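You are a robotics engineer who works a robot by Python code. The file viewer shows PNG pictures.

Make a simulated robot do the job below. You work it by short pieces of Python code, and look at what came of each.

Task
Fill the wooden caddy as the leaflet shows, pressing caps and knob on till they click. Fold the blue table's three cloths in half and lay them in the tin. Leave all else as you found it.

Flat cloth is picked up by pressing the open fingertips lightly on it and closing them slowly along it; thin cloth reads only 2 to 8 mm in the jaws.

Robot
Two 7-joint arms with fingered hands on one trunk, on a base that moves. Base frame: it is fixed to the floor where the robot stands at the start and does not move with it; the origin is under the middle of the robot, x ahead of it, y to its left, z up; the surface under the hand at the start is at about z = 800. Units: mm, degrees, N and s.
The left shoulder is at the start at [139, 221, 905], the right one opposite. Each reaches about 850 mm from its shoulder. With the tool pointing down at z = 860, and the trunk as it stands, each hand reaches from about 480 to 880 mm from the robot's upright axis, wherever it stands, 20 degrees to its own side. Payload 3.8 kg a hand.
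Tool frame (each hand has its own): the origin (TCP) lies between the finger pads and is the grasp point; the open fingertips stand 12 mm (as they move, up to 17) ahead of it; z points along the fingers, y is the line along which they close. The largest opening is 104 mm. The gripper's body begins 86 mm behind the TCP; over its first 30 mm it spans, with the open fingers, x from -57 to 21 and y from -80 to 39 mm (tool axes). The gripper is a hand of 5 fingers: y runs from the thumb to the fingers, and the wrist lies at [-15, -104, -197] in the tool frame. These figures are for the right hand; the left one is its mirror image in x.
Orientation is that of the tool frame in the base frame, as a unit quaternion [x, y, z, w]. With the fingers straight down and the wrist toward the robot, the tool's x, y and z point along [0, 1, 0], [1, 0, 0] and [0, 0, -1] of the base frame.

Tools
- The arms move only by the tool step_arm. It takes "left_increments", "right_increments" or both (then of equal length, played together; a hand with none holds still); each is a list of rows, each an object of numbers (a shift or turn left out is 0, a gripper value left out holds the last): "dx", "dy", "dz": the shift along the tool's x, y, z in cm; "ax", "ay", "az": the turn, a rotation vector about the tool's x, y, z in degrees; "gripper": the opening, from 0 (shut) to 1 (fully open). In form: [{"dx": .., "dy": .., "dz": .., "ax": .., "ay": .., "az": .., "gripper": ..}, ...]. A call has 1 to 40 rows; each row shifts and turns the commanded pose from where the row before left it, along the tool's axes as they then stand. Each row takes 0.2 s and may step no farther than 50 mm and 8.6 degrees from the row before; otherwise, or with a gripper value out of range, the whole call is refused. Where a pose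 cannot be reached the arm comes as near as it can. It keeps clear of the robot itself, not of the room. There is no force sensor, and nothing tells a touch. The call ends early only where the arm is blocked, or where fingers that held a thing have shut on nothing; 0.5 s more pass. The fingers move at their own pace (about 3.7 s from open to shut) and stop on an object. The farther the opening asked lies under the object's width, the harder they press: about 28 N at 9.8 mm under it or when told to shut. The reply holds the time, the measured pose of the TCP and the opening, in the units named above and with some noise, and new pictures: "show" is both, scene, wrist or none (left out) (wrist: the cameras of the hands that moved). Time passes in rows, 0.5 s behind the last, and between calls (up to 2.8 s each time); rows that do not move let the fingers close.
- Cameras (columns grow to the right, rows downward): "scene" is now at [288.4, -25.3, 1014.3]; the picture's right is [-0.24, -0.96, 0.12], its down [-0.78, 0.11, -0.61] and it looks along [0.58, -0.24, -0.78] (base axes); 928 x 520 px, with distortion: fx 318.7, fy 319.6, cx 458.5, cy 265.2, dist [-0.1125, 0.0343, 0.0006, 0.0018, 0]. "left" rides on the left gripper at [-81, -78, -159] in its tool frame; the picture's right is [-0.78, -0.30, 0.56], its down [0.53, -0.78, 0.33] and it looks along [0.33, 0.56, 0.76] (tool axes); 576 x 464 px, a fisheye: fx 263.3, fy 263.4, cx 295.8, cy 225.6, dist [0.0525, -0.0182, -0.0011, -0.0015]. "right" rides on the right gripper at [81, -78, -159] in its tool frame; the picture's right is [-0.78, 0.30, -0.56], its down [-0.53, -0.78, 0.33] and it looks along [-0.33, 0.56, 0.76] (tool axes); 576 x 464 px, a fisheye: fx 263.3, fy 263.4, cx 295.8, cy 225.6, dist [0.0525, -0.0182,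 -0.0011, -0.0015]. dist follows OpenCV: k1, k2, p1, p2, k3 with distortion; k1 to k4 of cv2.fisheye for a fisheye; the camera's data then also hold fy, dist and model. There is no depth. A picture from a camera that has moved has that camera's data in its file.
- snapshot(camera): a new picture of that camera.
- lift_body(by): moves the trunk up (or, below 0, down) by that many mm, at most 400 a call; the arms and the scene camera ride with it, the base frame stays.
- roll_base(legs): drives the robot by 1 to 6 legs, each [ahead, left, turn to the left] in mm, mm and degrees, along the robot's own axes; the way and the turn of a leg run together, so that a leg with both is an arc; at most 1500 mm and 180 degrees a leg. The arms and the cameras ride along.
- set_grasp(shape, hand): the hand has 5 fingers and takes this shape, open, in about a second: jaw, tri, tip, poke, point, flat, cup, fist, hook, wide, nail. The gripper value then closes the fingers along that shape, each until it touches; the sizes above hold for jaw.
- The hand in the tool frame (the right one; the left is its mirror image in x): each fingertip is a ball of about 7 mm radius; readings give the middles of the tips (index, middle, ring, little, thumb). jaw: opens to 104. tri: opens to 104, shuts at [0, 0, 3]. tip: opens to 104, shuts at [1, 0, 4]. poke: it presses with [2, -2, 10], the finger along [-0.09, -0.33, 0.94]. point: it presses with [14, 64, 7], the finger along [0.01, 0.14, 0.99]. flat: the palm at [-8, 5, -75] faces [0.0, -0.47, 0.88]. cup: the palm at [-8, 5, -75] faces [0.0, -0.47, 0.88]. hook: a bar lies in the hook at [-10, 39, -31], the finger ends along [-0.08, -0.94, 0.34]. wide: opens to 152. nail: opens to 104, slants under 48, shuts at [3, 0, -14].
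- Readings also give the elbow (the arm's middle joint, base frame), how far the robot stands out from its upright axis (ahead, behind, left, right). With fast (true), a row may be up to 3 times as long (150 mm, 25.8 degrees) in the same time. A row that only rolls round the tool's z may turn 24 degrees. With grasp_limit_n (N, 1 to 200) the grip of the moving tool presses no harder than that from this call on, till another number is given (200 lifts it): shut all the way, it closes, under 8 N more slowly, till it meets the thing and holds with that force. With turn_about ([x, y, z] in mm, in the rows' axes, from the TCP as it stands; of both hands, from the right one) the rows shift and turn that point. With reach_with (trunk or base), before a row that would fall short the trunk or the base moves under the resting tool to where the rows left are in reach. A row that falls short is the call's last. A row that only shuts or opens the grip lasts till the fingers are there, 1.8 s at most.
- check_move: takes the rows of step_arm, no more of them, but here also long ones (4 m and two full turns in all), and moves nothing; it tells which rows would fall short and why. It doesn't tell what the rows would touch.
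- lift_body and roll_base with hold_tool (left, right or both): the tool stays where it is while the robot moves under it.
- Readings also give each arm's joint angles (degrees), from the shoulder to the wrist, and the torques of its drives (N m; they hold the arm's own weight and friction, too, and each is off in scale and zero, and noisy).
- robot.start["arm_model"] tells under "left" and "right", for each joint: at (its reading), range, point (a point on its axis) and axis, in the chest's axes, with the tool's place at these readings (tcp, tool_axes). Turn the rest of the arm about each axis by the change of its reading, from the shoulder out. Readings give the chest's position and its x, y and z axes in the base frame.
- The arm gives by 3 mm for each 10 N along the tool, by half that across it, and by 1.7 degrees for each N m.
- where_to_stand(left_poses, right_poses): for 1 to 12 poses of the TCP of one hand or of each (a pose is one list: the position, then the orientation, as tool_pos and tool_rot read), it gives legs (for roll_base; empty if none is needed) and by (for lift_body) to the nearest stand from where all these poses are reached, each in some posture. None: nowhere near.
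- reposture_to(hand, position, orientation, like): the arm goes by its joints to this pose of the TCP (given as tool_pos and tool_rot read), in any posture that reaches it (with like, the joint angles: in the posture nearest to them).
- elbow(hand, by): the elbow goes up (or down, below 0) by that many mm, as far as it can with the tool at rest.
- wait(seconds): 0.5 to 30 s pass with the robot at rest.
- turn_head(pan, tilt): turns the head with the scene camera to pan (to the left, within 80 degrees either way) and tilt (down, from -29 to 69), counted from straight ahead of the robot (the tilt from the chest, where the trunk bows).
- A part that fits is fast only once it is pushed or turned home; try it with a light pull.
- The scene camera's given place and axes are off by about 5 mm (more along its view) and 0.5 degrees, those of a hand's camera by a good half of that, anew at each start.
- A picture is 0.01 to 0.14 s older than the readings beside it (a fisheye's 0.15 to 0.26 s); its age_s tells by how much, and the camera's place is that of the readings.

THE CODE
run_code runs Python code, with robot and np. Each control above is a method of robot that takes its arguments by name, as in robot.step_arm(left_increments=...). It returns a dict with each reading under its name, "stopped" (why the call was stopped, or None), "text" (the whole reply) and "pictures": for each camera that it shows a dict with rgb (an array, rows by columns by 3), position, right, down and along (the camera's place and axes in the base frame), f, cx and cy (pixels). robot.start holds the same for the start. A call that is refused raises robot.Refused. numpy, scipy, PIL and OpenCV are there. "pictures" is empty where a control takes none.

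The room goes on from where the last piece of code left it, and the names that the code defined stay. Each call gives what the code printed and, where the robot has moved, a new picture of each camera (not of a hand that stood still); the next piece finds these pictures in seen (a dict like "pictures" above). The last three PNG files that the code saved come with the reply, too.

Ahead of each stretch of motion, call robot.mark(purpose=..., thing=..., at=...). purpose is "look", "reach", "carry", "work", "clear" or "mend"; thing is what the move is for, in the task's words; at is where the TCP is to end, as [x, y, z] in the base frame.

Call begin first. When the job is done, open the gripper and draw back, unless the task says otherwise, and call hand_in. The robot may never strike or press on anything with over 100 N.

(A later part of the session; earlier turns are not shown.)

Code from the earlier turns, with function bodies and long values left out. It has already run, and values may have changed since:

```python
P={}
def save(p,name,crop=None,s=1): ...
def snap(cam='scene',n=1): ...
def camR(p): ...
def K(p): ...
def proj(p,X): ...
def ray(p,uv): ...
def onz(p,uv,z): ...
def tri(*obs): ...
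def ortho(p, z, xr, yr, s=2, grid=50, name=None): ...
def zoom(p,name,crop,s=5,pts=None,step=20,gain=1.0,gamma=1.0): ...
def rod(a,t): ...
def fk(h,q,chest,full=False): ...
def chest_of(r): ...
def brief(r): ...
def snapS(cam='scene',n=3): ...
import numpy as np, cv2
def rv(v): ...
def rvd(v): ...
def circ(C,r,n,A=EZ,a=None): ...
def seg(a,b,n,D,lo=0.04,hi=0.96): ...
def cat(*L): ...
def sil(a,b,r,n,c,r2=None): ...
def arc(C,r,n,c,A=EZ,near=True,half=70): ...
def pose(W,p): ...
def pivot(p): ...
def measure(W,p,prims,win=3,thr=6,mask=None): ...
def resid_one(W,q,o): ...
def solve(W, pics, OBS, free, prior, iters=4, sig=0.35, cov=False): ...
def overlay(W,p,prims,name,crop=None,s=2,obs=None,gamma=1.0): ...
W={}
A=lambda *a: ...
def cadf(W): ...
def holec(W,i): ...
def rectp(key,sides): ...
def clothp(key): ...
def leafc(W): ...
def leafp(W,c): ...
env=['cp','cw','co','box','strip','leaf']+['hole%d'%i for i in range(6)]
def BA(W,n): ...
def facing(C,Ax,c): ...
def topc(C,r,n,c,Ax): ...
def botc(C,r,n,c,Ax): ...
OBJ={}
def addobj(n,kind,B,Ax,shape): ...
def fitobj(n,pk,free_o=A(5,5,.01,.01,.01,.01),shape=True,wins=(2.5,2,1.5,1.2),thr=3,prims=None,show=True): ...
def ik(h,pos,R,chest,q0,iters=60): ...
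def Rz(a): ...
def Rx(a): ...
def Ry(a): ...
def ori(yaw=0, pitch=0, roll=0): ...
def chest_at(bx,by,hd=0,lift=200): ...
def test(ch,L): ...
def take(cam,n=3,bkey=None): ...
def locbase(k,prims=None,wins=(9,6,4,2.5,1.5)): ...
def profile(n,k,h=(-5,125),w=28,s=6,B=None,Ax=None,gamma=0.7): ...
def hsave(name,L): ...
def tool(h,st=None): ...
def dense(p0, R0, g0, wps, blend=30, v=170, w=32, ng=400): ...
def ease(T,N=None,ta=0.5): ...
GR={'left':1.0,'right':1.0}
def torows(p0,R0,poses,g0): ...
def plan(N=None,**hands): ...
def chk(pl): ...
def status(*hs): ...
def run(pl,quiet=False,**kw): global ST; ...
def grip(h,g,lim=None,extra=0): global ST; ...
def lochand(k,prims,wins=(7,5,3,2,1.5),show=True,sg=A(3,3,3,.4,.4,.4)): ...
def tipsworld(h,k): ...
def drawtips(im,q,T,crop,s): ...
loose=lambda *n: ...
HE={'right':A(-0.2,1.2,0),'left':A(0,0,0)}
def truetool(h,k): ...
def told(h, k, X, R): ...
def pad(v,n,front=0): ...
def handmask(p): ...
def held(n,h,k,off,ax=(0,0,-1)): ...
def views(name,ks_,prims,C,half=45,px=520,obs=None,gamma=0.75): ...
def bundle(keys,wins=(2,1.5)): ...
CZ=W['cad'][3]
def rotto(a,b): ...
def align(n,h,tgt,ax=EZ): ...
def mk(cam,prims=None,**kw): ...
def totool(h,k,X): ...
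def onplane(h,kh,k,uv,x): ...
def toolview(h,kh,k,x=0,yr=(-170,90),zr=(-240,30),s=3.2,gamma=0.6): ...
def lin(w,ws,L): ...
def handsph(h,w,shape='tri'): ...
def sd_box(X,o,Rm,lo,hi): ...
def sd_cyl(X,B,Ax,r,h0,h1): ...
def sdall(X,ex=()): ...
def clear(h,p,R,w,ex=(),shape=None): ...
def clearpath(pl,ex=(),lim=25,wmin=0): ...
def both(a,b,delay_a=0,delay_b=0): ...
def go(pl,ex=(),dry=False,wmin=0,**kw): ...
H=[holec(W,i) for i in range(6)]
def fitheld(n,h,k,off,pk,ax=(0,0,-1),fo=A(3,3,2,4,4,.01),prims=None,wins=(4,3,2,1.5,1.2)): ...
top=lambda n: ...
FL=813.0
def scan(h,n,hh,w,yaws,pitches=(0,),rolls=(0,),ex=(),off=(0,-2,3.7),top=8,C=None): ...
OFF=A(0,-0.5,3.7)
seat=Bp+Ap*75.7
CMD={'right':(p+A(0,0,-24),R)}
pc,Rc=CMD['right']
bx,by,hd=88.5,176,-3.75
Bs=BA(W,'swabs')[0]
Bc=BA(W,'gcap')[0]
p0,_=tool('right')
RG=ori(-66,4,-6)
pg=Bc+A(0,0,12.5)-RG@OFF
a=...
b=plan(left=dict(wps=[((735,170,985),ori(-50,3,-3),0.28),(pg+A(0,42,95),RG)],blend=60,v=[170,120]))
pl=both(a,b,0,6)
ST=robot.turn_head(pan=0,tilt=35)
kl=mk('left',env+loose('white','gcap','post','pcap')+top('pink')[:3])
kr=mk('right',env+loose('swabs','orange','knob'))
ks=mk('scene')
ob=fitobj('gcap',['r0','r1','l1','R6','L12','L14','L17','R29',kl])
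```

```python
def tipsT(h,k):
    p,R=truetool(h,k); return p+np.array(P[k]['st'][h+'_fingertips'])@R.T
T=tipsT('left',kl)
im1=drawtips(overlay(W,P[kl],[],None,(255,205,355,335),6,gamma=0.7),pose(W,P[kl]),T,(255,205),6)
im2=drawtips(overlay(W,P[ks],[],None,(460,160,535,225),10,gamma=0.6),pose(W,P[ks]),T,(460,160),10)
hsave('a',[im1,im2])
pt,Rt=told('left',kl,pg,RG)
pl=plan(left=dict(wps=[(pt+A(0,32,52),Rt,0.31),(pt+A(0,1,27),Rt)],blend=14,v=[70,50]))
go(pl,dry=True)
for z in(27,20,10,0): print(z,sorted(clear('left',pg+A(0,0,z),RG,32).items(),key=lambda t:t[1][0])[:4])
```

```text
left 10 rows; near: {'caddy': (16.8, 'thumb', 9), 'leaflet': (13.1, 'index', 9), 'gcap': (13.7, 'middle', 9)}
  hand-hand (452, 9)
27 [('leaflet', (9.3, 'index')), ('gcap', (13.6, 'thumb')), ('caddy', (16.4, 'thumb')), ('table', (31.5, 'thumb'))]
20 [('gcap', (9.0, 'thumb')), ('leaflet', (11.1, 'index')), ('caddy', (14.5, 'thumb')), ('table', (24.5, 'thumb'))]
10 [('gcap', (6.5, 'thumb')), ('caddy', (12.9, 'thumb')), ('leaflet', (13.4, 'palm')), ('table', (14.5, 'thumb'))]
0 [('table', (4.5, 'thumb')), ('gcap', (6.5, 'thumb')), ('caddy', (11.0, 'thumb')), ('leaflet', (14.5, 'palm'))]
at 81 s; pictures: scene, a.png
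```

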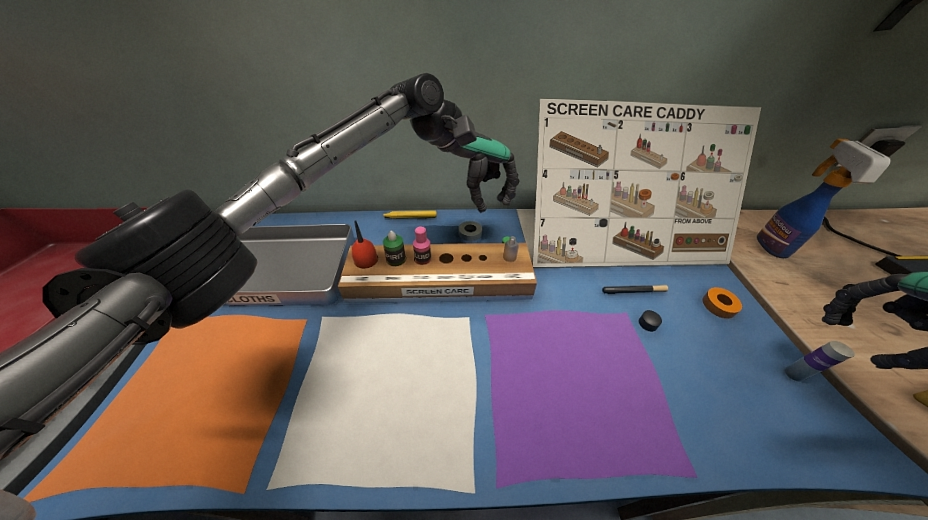

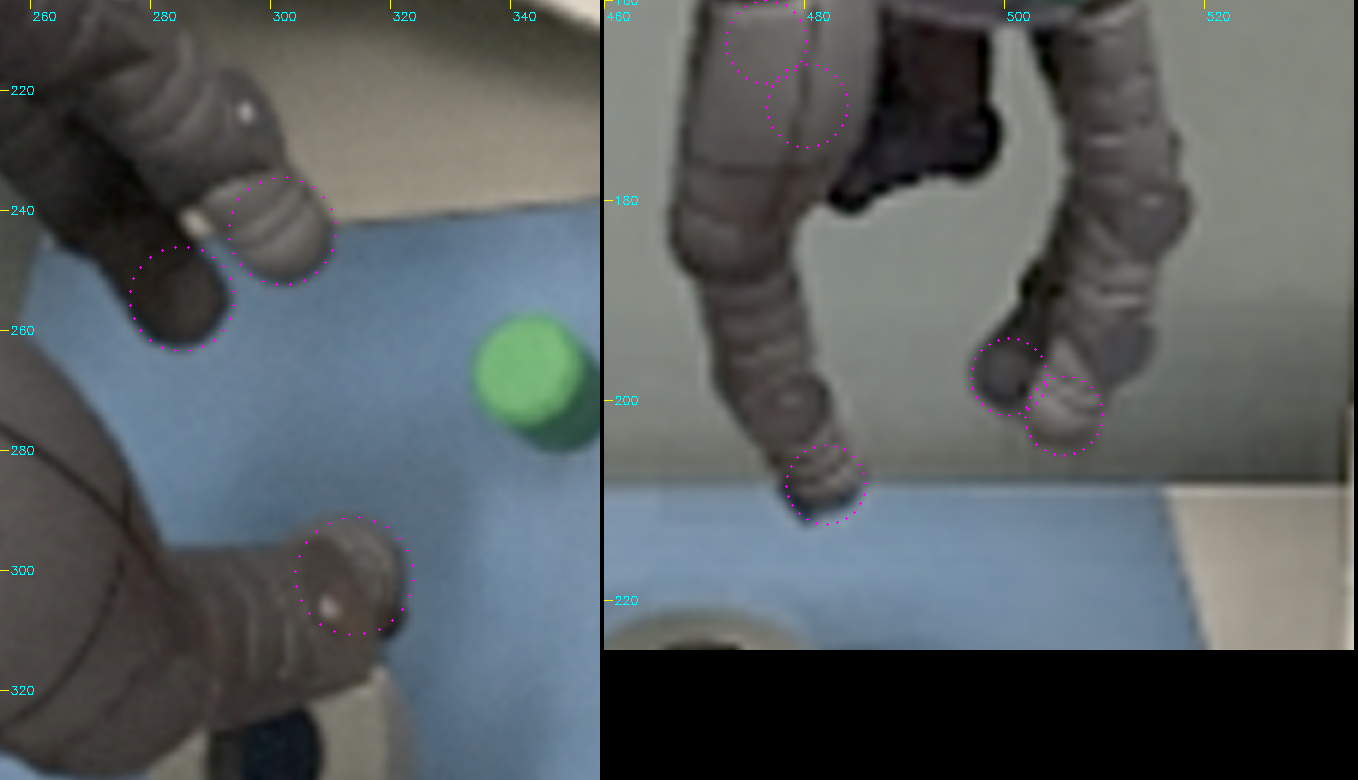

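```python
run(pl)
kl=mk('left',env+loose('white','gcap','post','pcap')+top('pink')[:3])
print(truetool('left',kl)[0]-pg)
fitobj('swabs',['s_scene','h1','h4','R2','R11',kr,ks])
Bs=BA(W,'swabs')[0]
pt,Rt=told('left',kl,pg,RG)
tr,Rr=told('right',kr,Bs+A(0,0,64)-ori(-8)@A(0,-1,0),ori(-8))
pl=plan(left=dict(wps=[(pt+A(0,0,16),Rt),(pt,Rt)],v=50,blend=6),right=dict(wps=[(tr+A(0,0,26),Rr),(tr,Rr)],v=70,blend=8))
go(pl,dry=True)
```

```text
left miss [-0.41  0.39 -0.69] [-0.06  0.01 -0.26]
  left [732.5  32.9 841.2] w 29.4 q [84.3, -0.2, -67.0, 40.4, 86.5, -57.6, -30.3] elb [449.9, 348.0, 1034.0]
  t 82.8 stopped None chest [116.0, 176.4, 1113.4]
L38 e [ 1.77 -2.    3.21 -0.42  0.08 -0.  ] {'L38': (370, 0.24)} sd [0.04 0.06 0.11 0.06 0.05 0.02]
[ 0.64  1.44 26.52]
swabs [ 415.52 -373.55  799.26    0.      0.    100.  ] [12.01 81.75] {'s_scene': (55, 0.14), 'h1': (61, 0.18), 'h4': (71, 0.12), 'R2': (57, 0.21), 'R36': (69, 0.14), 'S37': (74, 0.21)} [0.05 0.09 0.01 0.01 0.01 0.01]
  left 6 rows; near: {'caddy': (10.4, 'thumb', 5), 'leaflet': (13.6, 'index', 0), 'gcap': (4.7, 'index', 3), 'table': (3.8, 'thumb', 5)}
  right 6 rows; near: {'swabs': (8.0, 'middle', 3)}
  hand-hand (448, 4)
at 83 s; pictures: scene, left
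```

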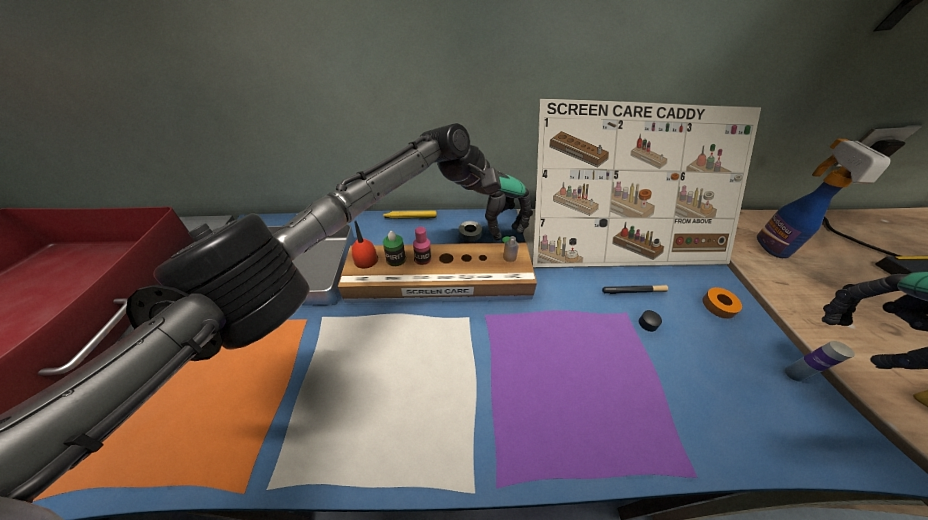

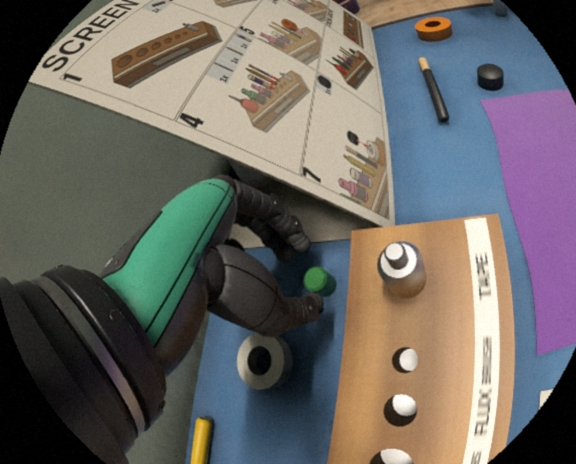

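```python
if run(pl):
    ST=robot.step_arm(left_increments=[{'gripper':0},{'dz':0}],right_increments=[{'gripper':0},{'dz':0}],grasp_limit_n=15); GR['left']=GR['right']=0
    status(); print(ST['left_fingertips'],ST['right_fingertips'])
kl=mk('left',env+loose('white','post')); P[kl]['mask']=None
ob=fitobj('gcap',[kl],A(3,3,.1,4,4,.01),False)
p,R=truetool('left',kl); print((BA(W,'gcap')[0]-p)@R,BA(W,'gcap')[1]@R)
views('a',[kl],OBJ['gcap'],Bc+A(0,0,15),35,700,None)
```

```text
left miss [0.54 0.03 0.41] [-0.03 -0.04  0.31]
  right miss [-0.61  0.33  0.19] [-0.03  0.11  0.02]
  left [732.4  31.5 815.1] w 29.4 q [82.2, -1.7, -66.9, 37.7, 85.9, -55.5, -32.3] elb [446.1, 340.9, 1023.9]
  right [ 412.3 -370.9  865.4] w 44.4 q [83.0, 122.9, -87.2, 118.8, 92.7, -37.8, 0.3] elb [-3.2, -299.1, 1148.2]
  t 84.3 stopped None chest [115.9, 176.4, 1113.4]
  left [732.4  31.4 815.2] w 8.8 q [82.2, -1.6, -66.9, 37.7, 85.8, -55.5, -32.3] elb [446.1, 340.9, 1023.9]
  right [ 412.6 -371.1  864.9] w 16.8 q [83.0, 122.8, -87.2, 118.8, 92.7, -37.7, 0.3] elb [-3.2, -299.1, 1148.2]
  t 86.8 stopped None chest [116.0, 176.4, 1113.4]
[[-9.2, 12.7, 4.7], [8.7, 12.9, 3.2], [24.8, -5.0, -65.7], [36.8, -5.6, -69.6], [-0.7, -14.0, 3.4]] [[8.8, 12.0, 4.2], [-9.6, 12.7, 3.4], [-25.2, -7.2, -61.3], [-36.0, -7.4, -67.5], [-0.6, -18.9, 3.3]]
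L39 e [ 1.74 -2.98  2.99 -0.48  0.03  0.01] {'L39': (294, 0.25)} sd [0.04 0.06 0.11 0.07 0.05 0.03]
gcap [733.57  25.62 799.27   1.87   0.84 100.  ] [10.3  20.75] {'L39': (39, 0.24)} [0.22 0.26 0.1  1.96 1.96 0.01]
[ 1.85  0.55 16.47] [-0.08  0.07 -0.99]
at 87 s; pictures: scene, right, left, a.png
```

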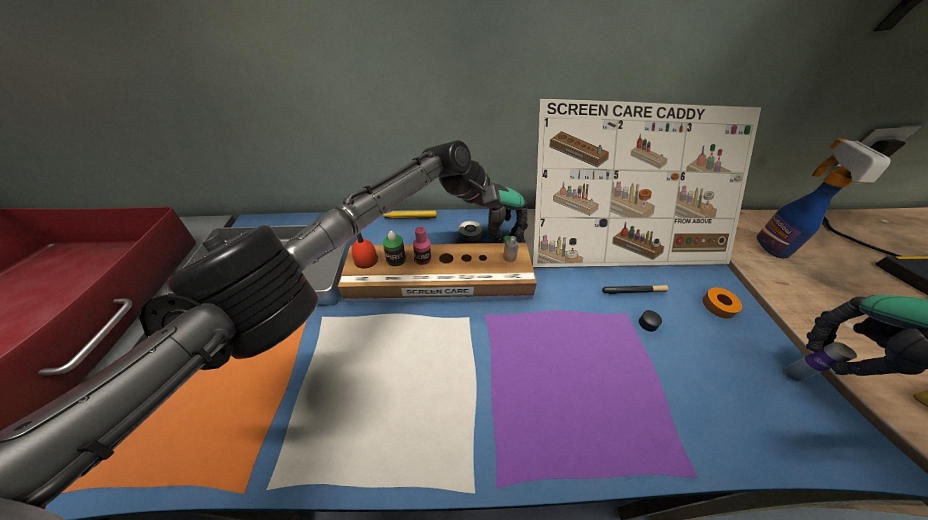

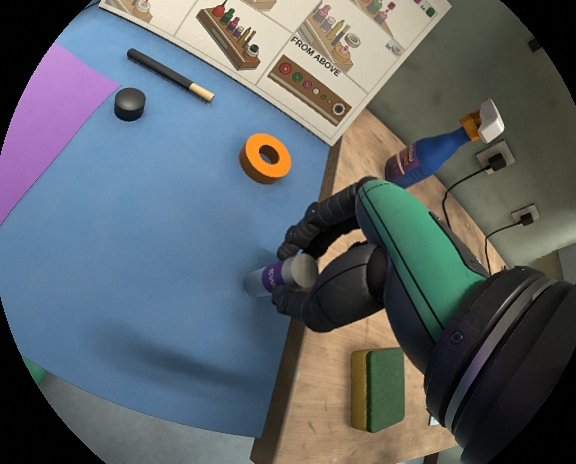

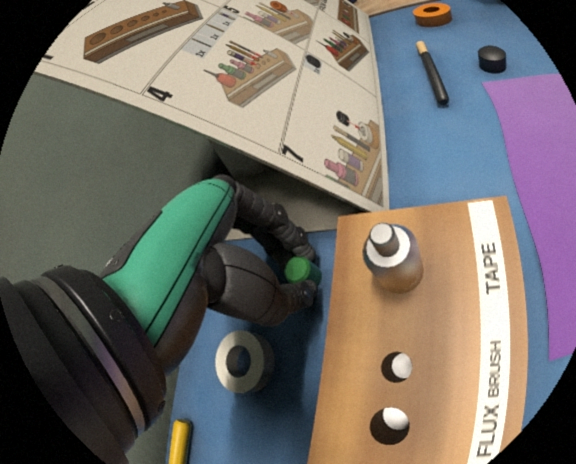

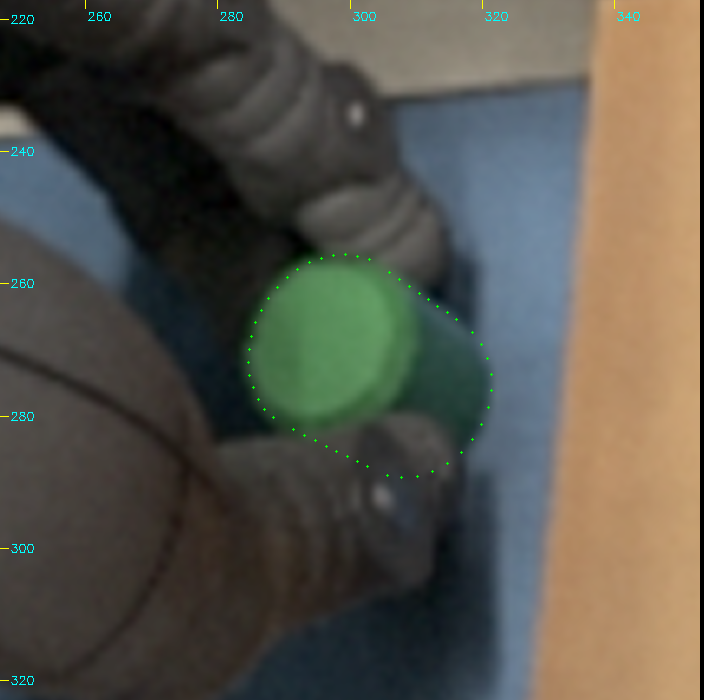

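```python
robot.mark(purpose="carry", thing="green cap", at=[664,243,912])
p0,R0=tool('left'); p1,_=tool('right')
Bg,Ag=BA(W,'green'); Bn=Bg+Ag*90
Rl=Rz(52)@R0; capoff=A(1.5,0.5,16.5)
tl=A(Bn[0],Bn[1],917)-Rl@capoff-W['e_L17'][:3]-Rl@HE['left']
a=plan(left=dict(wps=[(p0+A(0,1,24),None),(p0+A(0,42,65),None),((715,150,965),Rz(25)@R0),(tl+A(0,0,25),Rl),(tl,Rl)],blend=[10,25,40,15],v=[60,100,170,140,60]))
b=plan(right=dict(wps=[(p1+A(5,0,75),None),((585,-30,955),ori(32))],blend=45,v=[120,200]))
pl=both(a,b,0,3); go(pl,ex=('gcap','swabs'),wmin=12)
print(ST['left_fingertips'])
kl=mk('left',env+loose('white','post','pcap')); kr=mk('right',env+loose('post','white','pcap')); ks=mk('scene')
P[kl]['mask']=None
ob=fitheld('gcap','left',kl,capoff,[kl,kr,ks],ax=(-0.08,0.07,-1),fo=A(3,3,2,6,6,.01),wins=(3,2,1.5,1.2))
ob2=fitobj('green',[kl,kr,ks],A(1,1,1,2,2,.01),False,prims=top('green'))
views('a',[kl,kr,ks],OBJ['gcap']+top('green'),A(Bn[0],Bn[1],915),32,520,ob)
```

```text
left 18 rows; near: {'table': (7.2, 'thumb', 0), 'caddy': (13.3, 'thumb', 0), 'leaflet': (16.5, 'palm', 1), 'green': (17.1, 'thumb', 17)}
  right 18 rows; near: {}
  hand-hand (219, 17)
  left miss [0.73 0.52 0.73] [ 0.27 -0.13 -0.03]
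  right miss [-0.4  0.7 -0.1] [-0.17 -0.3   0.1 ]
  left [663.7 246.6 936.2] w 8.8 q [87.0, 49.2, -70.9, 111.6, 55.8, -71.6, 54.3] elb [390.9, 583.1, 1064.0]
  right [584.6 -29.3 954.9] w 16.8 q [86.4, 66.4, -65.7, 118.6, 80.0, -66.6, 16.1] elb [263.9, -312.1, 1082.0]
  t 90.9 stopped None chest [116.2, 176.5, 1112.4]
[[-9.3, 12.2, 5.3], [9.9, 13.1, 3.9], [25.5, -4.2, -66.6], [36.8, -6.0, -70.7], [-0.7, -14.0, 3.4]]
L40 e [-1.02 -0.4   0.31 -0.48  0.23 -0.17] {'L40': (617, 0.16)} sd [0.12 0.13 0.16 0.06 0.06 0.02]
R41 e [ 1.46 -1.49  0.04 -0.23  0.03 -0.09] {'R41': (722, 0.11)} sd [0.14 0.11 0.17 0.03 0.05 0.02]
S42 e [-0.01  0.17  0.07  0.01 -0.   -0.01] {'S42': (763, 0.09)} sd [0.24 0.21 0.2  0.02 0.03 0.01]
guess [664.23 243.73 917.57   1.19   2.22 100.53]
gcap [663.1  243.37 919.35  -1.52   2.09 100.53] [10.3  20.75] {'L40': (39, 0.19), 'R41': (48, 0.31), 'S42': (46, 0.25)} [0.25 0.16 0.2  1.98 1.2  0.01]
in tool [ 0.7  -0.41 14.74] [ -8.73   4.37 -99.52]
green [664.75 243.34 813.27  -0.19  -0.1  100.  ] [17.01 74.75 37.54 66.55  6.21 82.48] {'L40': (57, 0.22), 'R41': (61, 0.18), 'S42': (62, 0.2)} [0.32 0.36 0.19 0.45 0.48 0.01]
at 91 s; pictures: scene, right, left, a.png
```

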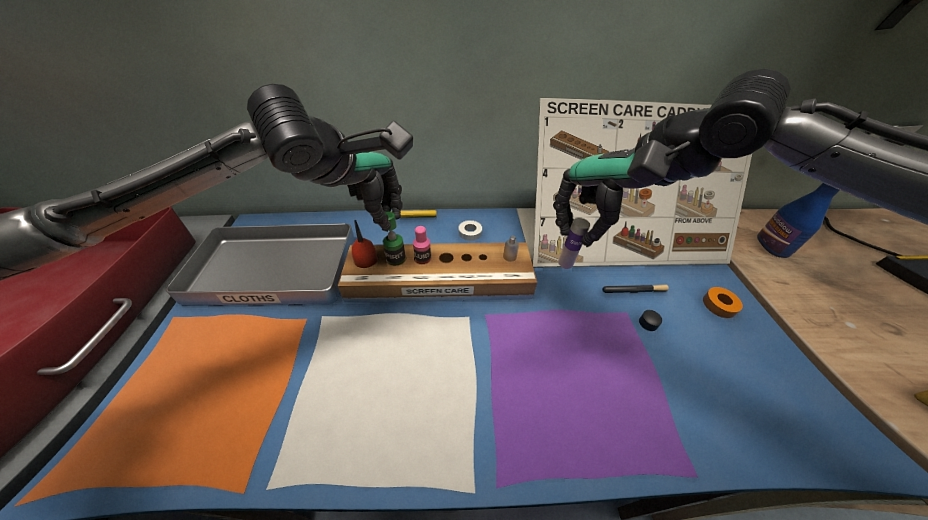

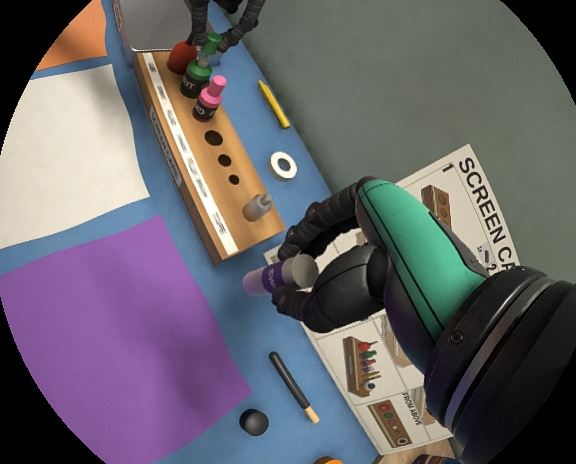

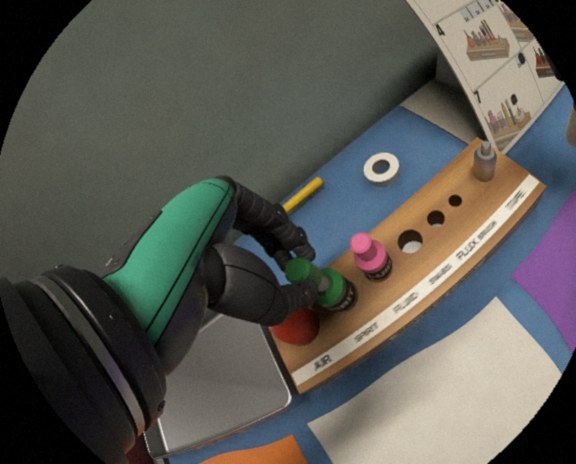

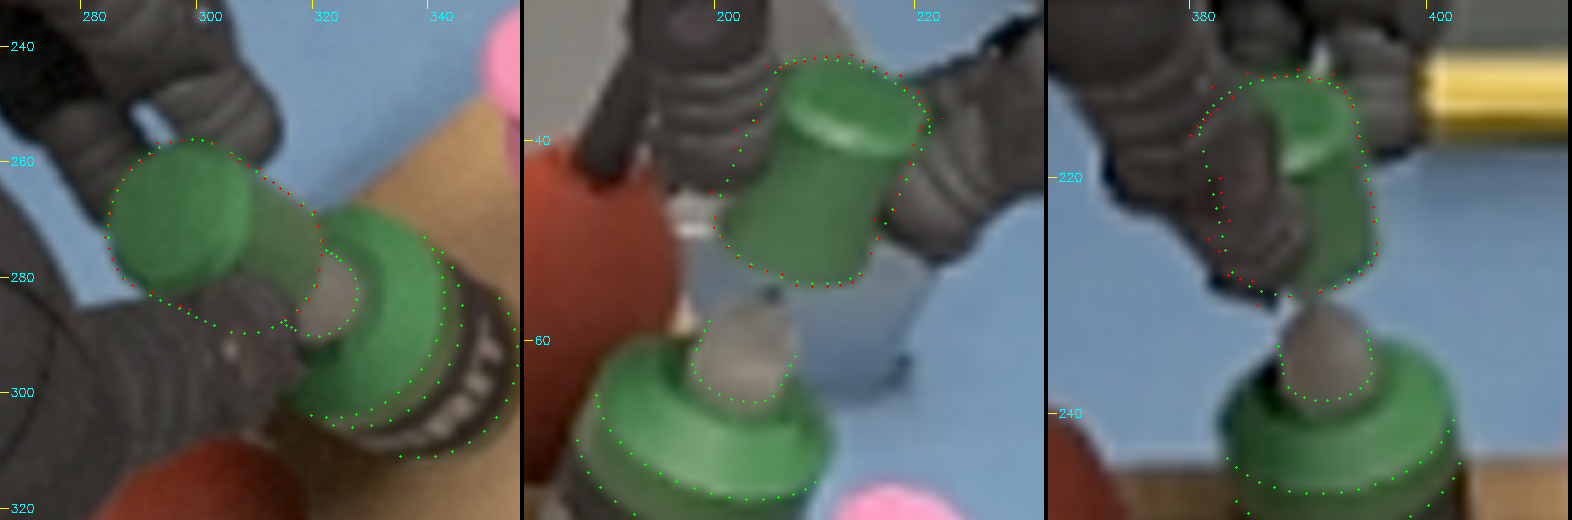

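```python
def presson(n,h,seat,over=6.5,ex=(),thing='',pre=18):
    p,R=align(n,h,seat+A(0,0,pre))
    go(plan(**{h:dict(wps=[(p,R),(p+A(0,0,5-pre),R)],blend=2,v=[12,20])}),ex=ex,wmin=12)
    tq0=np.array(ST[h+'_joint torques']); pe=p+A(0,0,-pre-over)
    robot.mark(purpose="work", thing=thing, at=pe.round().tolist())
    run(plan(**{h:dict(wps=[(pe,R)],v=12,start=(p+A(0,0,5-pre),R))})); CMD[h]=(pe,R)
    print(tq0,ST[h+'_joint torques'],ST[h+'_fingertips'])
Bg,Ag=BA(W,'green'); seat=Bg+Ag*82
presson('gcap','left',seat,6.5,('gcap','swabs'),'green cap')
kl=mk('left',env+loose('white','post','pcap')); kr=mk('right',env+loose('post','white','pcap')); P[kl]['mask']=None
ob=fitheld('gcap','left',kl,(0.7,-0.4,14),[kl,kr],ax=(-0.08,0.05,-1),fo=A(2,2,3,4,4,.01),wins=(3,2,1.5,1.2))
ob2=fitobj('green',[kl,kr],A(1,1,1,2,2,.01),False,prims=top('green')[:3])
views('a',[kl,kr],OBJ['gcap']+top('green')[:3],seat+A(0,0,5),32,700,ob)
```

```text
left 9 rows; near: {'green': (1.8, 'thumb', 8), 'blower': (22.9, 'ring', 8)}
  hand-hand (209, 8)
  left miss [-0.26 -0.24 -0.57] [-0.3   0.41 -0.11]
  left [665.2 245.9 916.6] w 9.8 q [85.5, 48.2, -71.8, 110.2, 54.8, -71.2, 54.0] elb [392.9, 579.2, 1057.1]
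  t 93.2 stopped None chest [116.4, 176.6, 1112.4]
  left miss [ 0.44 -0.24  5.23] [-0.27  0.   -0.03]
  left [665.9 245.9 910.9] w 8.8 q [84.7, 48.3, -72.0, 110.2, 53.6, -70.4, 54.3] elb [391.9, 580.0, 1054.0]
  t 95.1 stopped None chest [115.2, 176.7, 1112.4]
[11.77  0.99  7.18  0.7  -0.47  0.62  0.  ] [7.78, 1.39, 3.03, 0.79, 0.12, 0.05, -0.02] [[-9.9, 11.0, 4.5], [7.4, 13.2, 2.9], [25.5, -4.2, -66.6], [36.8, -6.0, -70.7], [1.0, -14.3, 3.0]]
L43 e [-0.53 -0.47  0.38 -0.5   0.26 -0.17] {'L43': (595, 0.17)} sd [0.09 0.1  0.15 0.05 0.06 0.02]
R44 e [ 1.81 -1.12 -0.2  -0.23 -0.21 -0.01] {'R44': (720, 0.11)} sd [0.14 0.11 0.17 0.03 0.05 0.02]
guess [665.51 242.94 894.8    0.82   1.1  100.43]
gcap [664.9  242.68 894.67  -0.01   1.21 100.43] [10.3  20.75] {'L43': (40, 0.27), 'R44': (48, 0.41)} [0.26 0.2  0.26 1.98 1.3  0.01]
in tool [ 0.32 -0.94 14.15] [ -8.06   4.15 -99.59]
green [665.05 243.09 813.16  -0.14  -0.04 100.  ] [17.01 74.75 37.54 66.55  6.21 82.48] {'L43': (42, 0.1), 'R44': (44, 0.14)} [0.32 0.36 0.25 0.46 0.53 0.01]
at 95 s; pictures: scene, left, a.png
```

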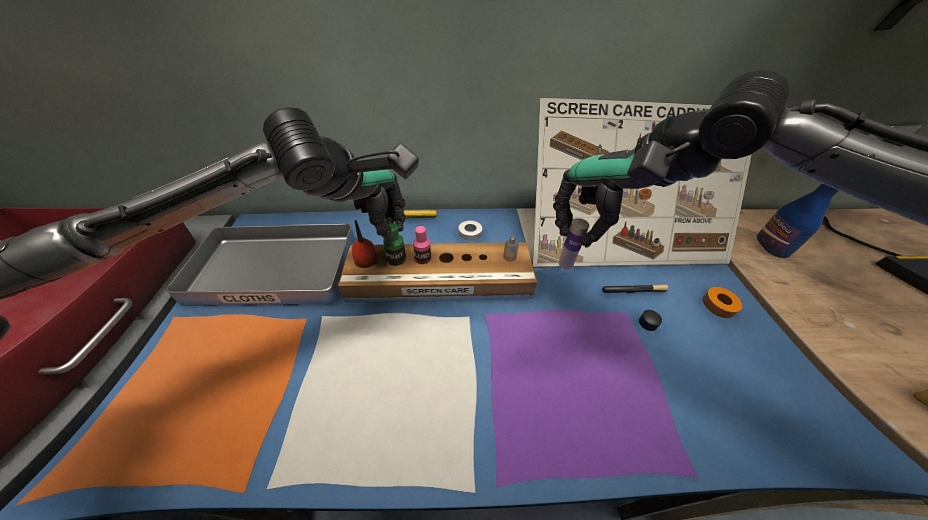

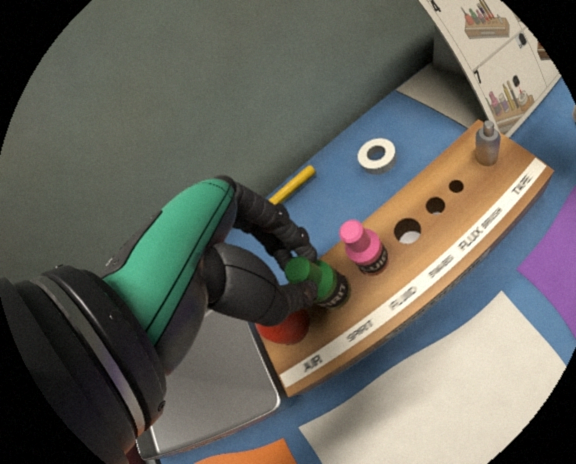

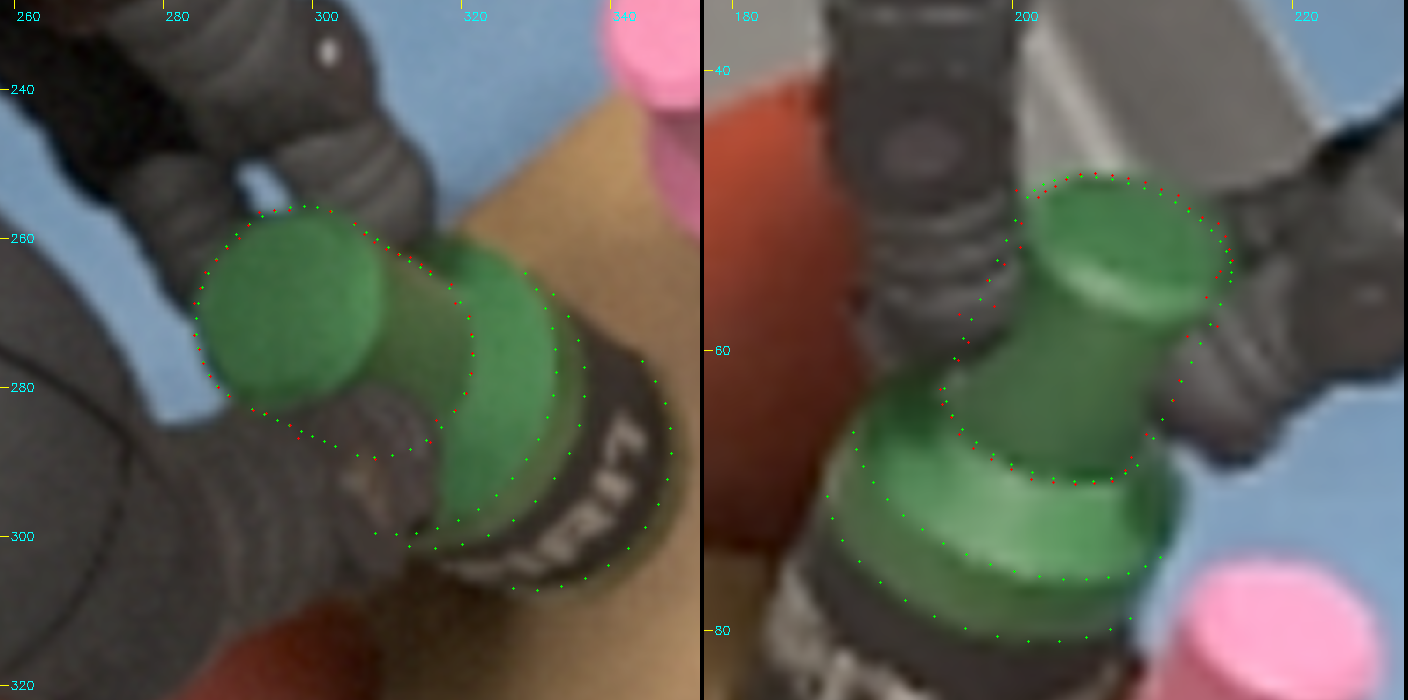

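```python
pc,Rc=CMD['left']
run(plan(left=dict(wps=[(pc+A(0,0,11.5),Rc)],v=20,start=(pc,Rc))))
kl=mk('left',env+loose('white','post','pcap')); kr=mk('right',env+loose('post','white','pcap')); P[kl]['mask']=None
ob=fitheld('gcap','left',kl,(0.4,-0.8,14.4),[kl,kr],ax=(-0.08,0.05,-1),fo=A(2,2,3,4,4,.01),wins=(3,2,1.5,1.2))
W['o_green'][2]+=2.5
ob2=fitobj('green',[kl,kr],A(1,1,5,2,2,.01),False,prims=top('green')[:3],wins=(3,2,1.5))
views('a',[kl,kr],OBJ['gcap']+top('green')[:3],seat+A(0,0,0),38,700,ob)
```

```text
left miss [-0.46  0.16 -0.77] [-0.23  0.33 -0.04]
  left [665.  246.3 916.4] w 8.8 q [85.2, 48.2, -71.5, 110.3, 54.6, -71.3, 53.9] elb [391.9, 580.0, 1055.9]
  t 96.8 stopped None chest [116.4, 176.4, 1112.3]
L45 e [-0.96 -0.29  0.4  -0.47  0.24 -0.2 ] {'L45': (593, 0.17)} sd [0.1  0.1  0.15 0.05 0.06 0.02]
R46 e [ 2.01 -1.13 -0.1  -0.23 -0.23 -0.01] {'R46': (727, 0.12)} sd [0.14 0.11 0.16 0.03 0.05 0.02]
guess [663.64 243.31 899.94   1.35   0.98 100.43]
gcap [663.77 242.45 899.54  -1.29   2.64 100.43] [10.3  20.75] {'L45': (41, 0.2), 'R46': (47, 0.35)} [0.23 0.18 0.24 1.76 1.28 0.01]
in tool [-0.36 -0.48 14.89] [ -6.99   2.04 -99.73]
green [663.93 242.32 818.16  -0.28   0.43 100.  ] [17.01 74.75 37.54 66.55  6.21 82.48] {'L45': (45, 0.15), 'R46': (46, 0.07)} [0.35 0.38 0.28 0.51 0.57 0.01]
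at 97 s; pictures: scene, left, a.png
```

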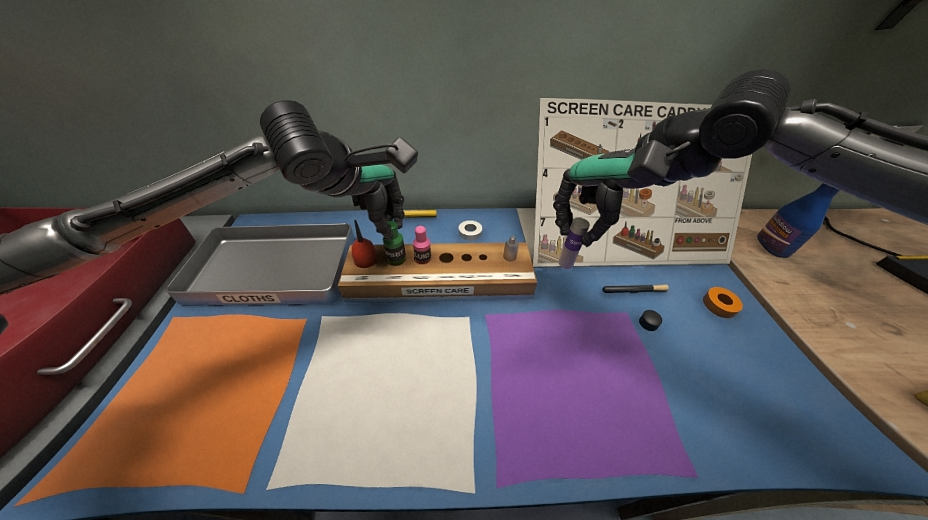

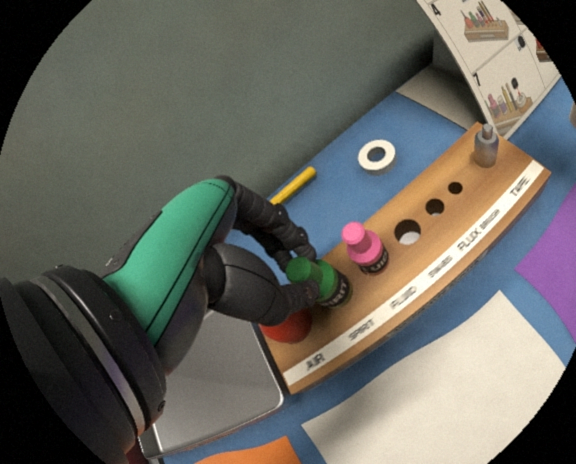

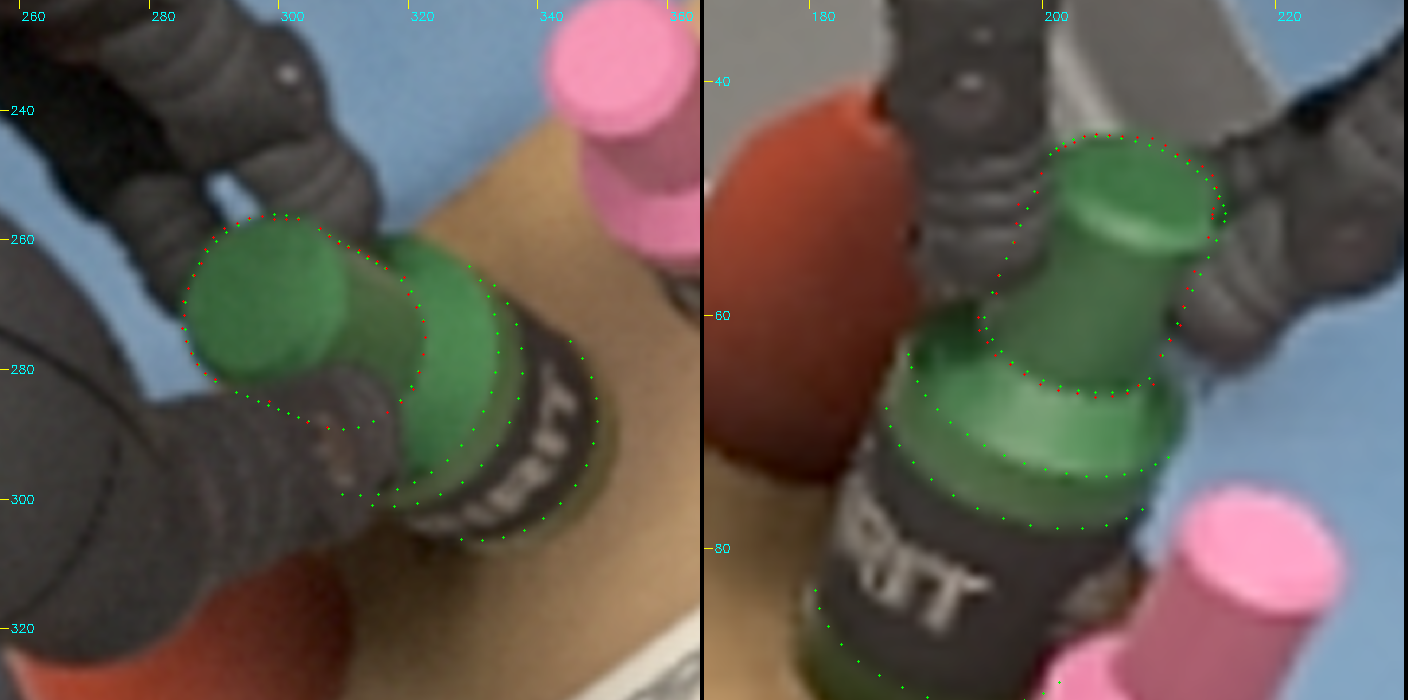

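```python
p0,R0=tool('left')
run(plan(left=dict(wps=[(p0+A(0.4,0,-5.0),None)],v=20)),quiet=True)
robot.mark(purpose="clear", thing="green cap", at=[690,395,995])
grip('left',0.34)
W['o_green']=np.r_[H[1][:2],FL,0,0,100.]; W['o_gcap']=np.r_[H[1][:2],FL+81.5,0,0,100.]
robot.mark(purpose="carry", thing="swab tube", at=[661,154,878])
p0,R0=tool('left'); p1,_=tool('right')
tr,Rr=told('right','R29',H[3]+A(0,0,64+10)+ori(14)@A(0,3,0),ori(14))
a=plan(left=dict(wps=[(p0+A(0,0,62),None),((690,395,995),ori(-18))],blend=25,v=[110,200]))
b=plan(right=dict(wps=[((610,125,975),ori(18)),(tr+A(0,0,45),Rr),(tr,Rr)],blend=[40,18],v=[170,120,60]))
pl=both(a,b,0,4)
def footcheck(pl,h,off,n,r):
    m={}
    for p,R,g in pl[h][1]:
        f=p+R@A(*off); D=sdall(np.array([f+(p-f)*t for t in(0,.25,.5)]),(n,'caddy'))
        for k,v in D.items(): m[k]=min(m.get(k,99),round(v.min()-r))
    print('  load',{k:v for k,v in m.items() if v<25})
footcheck(pl,'right',(0,-3,64),'swabs',12)
go(pl,ex=('swabs',),wmin=17)
fixed=loose('post')+top('pink')[:3]+top('green')[:3]
kl=mk('left',env+loose('white')+fixed); kr=mk('right',env+loose('white')+fixed); ks=mk('scene')
ob=fitheld('swabs','right',kr,(0,-3,63),[kl,kr,ks]); print(W['o_swabs'][:3]-H[3])
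views('a',[kr,kl,ks],OBJ['swabs']+['hole3'],H[3]+A(0,0,50),52,520,ob)
```

```text
left width 37.1 [[-7.8, 24.5, 3.4], [9.5, 25.4, 4.4], [25.2, -7.5, -56.2], [37.3, -9.4, -61.9], [0.5, -26.1, 2.4]] None
  load {'pink': 16, 'pcap': 22}
  left 17 rows; near: {'blower': (21.9, 'ring', 0), 'green': (12.3, 'thumb', 0), 'gcap': (8.3, 'thumb', 0)}
  right 17 rows; near: {'pcap': (16.3, 'index', 16), 'pink': (21.3, 'index', 16)}
  hand-hand (146, 12)
  left miss [ 0.  -0.1 -0.1] [ 0.13 -0.19 -0.23]
  right miss [-0.48  0.78 -0.98] [-0.23  0.08  0.25]
  left [690.  394.9 994.9] w 37.1 q [92.0, 62.5, -64.9, 102.2, 74.4, -73.6, 24.0] elb [343.9, 629.8, 1093.0]
  right [659.  155.2 916.7] w 17.1 q [90.8, 26.7, -77.0, 98.3, 53.2, -76.7, 53.0] elb [404.1, -170.0, 1064.0]
  t 103.2 stopped None chest [116.4, 176.5, 1112.5]
L47 e [ 0.93 -0.98 -0.32 -0.49  0.26 -0.17] {'L47': (540, 0.15)} sd [0.29 0.25 0.35 0.08 0.1  0.02]
R48 e [ 1.69  1.28  1.7  -0.12 -0.01 -0.03] {'R48': (595, 0.21)} sd [0.09 0.13 0.13 0.06 0.06 0.02]
S49 e [-0.08  0.14  0.08  0.01 -0.   -0.01] {'S49': (766, 0.1)} sd [0.24 0.2  0.2  0.02 0.03 0.01]
guess [660.61 154.96 854.48   0.23   0.52 100.  ]
swabs [662.94 155.19 852.73  -0.99  -0.04 100.  ] [12.01 81.75] {'L47': (62, 0.17), 'R48': (60, 0.23), 'S49': (61, 0.23)} [0.13 0.12 0.18 0.24 0.23 0.01]
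in tool [-0.34 -0.68 64.74] [ -0.24  -1.32 -99.99]
[1.93 0.98 7.58]
at 103 s; pictures: scene, right, left, a.png
```

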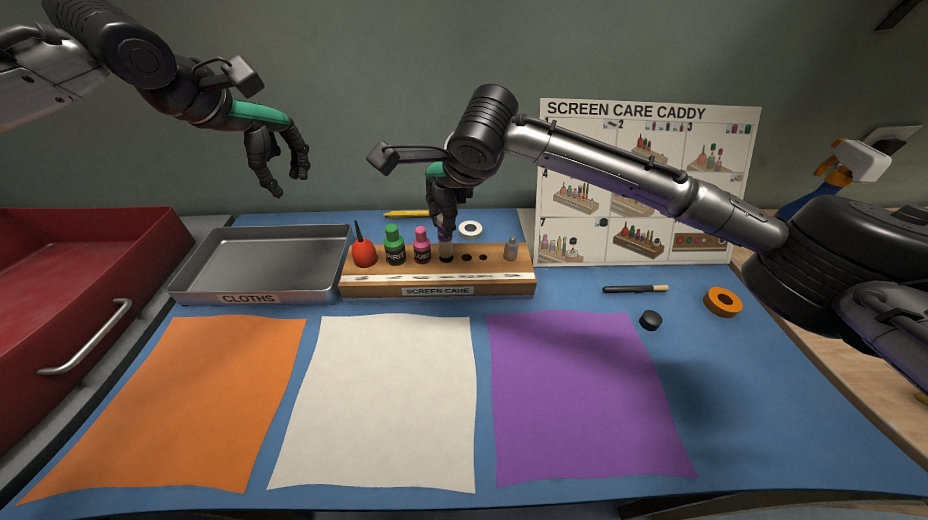

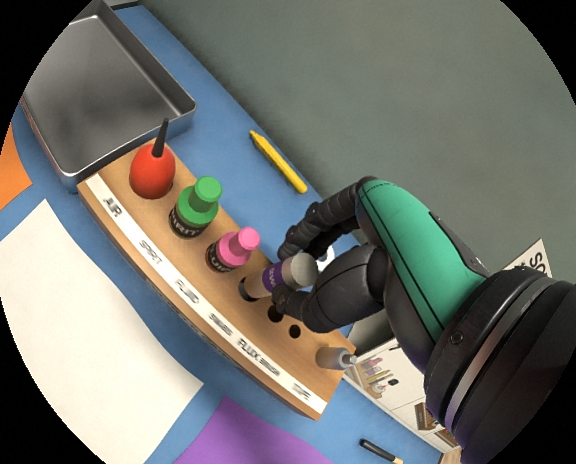

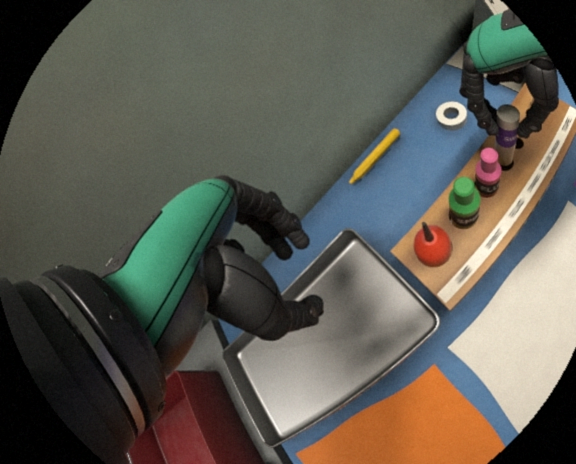

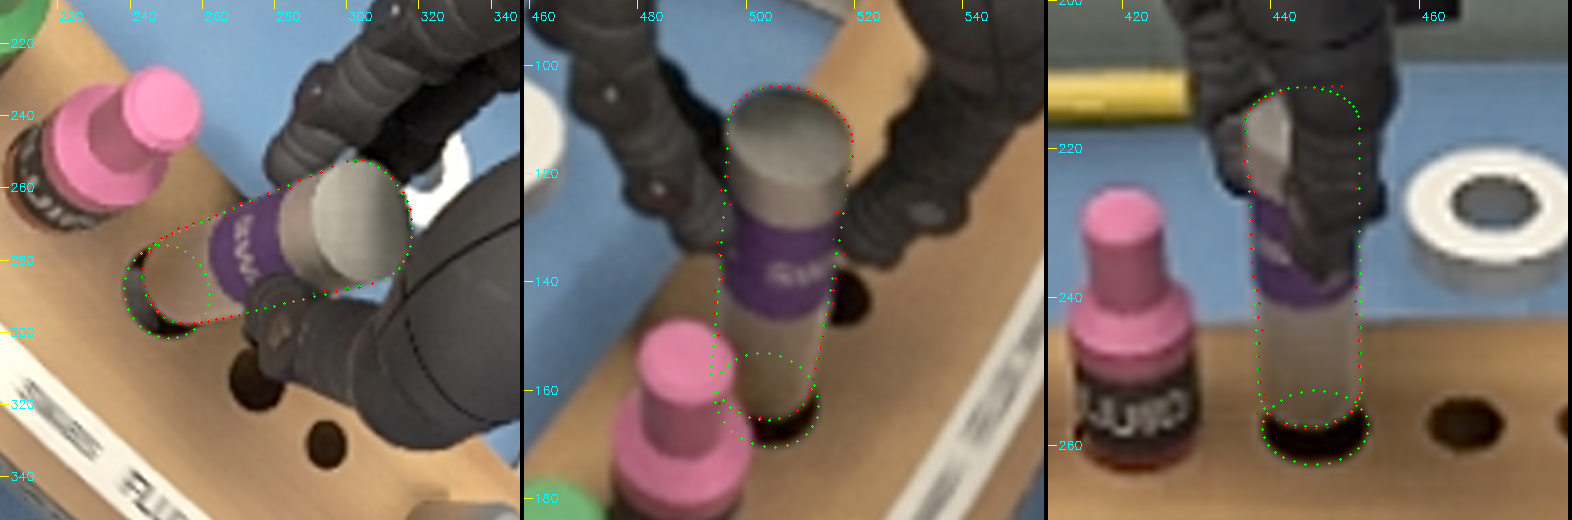

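```python
p,R=align('swabs','right',H[3]+A(0,0,3.5))
go(plan(right=dict(wps=[(p,R),(p+A(0,0,FL+1.2-CZ-3.5),R)],blend=1.5,v=[10,40])),ex=('swabs',),wmin=17)
print(ST['right_joint torques'],ST['right_fingertips'])
kl=mk('left',env+loose('white')+fixed); kr=mk('right',env+fixed)
W['o_swabs']=np.r_[H[3][:2],FL+1,0,0,100.]
ob=fitobj('swabs',[kl,kr],A(1,1,4,2,2,.01),False,prims=['swabs_top'])
views('a',[kr,kl],OBJ['swabs']+['hole3'],H[3]+A(0,0,25),55,520,ob)
```

```text
right 9 rows; near: {'pink': (9.7, 'index', 8), 'pcap': (15.1, 'index', 4), 'caddy': (22.2, 'middle', 8)}
  hand-hand (157, 0)
  right miss [ 0.29 -0.24  0.5 ] [ 0.12 -0.06 -0.  ]
  right [658.  154.  878.7] w 17.1 q [88.2, 27.2, -79.9, 98.1, 50.5, -73.2, 54.4] elb [401.2, -171.9, 1050.0]
  t 105.3 stopped None chest [116.4, 176.5, 1112.3]
[13.17, 0.06, 5.95, 0.68, -0.39, 0.43, 0.06] [[7.5, 13.4, 4.0], [-8.5, 12.9, 4.6], [-24.4, -3.7, -64.9], [-37.1, -5.2, -71.1], [-1.1, -18.9, 1.9]]
L50 e [ 1.13 -0.93 -0.48 -0.49  0.26 -0.16] {'L50': (524, 0.15)} sd [0.29 0.24 0.35 0.08 0.1  0.02]
R51 e [ 1.9   1.68  1.41 -0.2   0.01 -0.01] {'R51': (504, 0.26)} sd [0.06 0.09 0.13 0.06 0.07 0.03]
swabs [661.27 154.37 815.58  -0.1    0.02 100.  ] [12.01 81.75] {'L50': (19, 0.14), 'R51': (11, 0.22)} [0.82 0.83 0.42 1.11 1.14 0.01]
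at 105 s; pictures: scene, right, a.png
```

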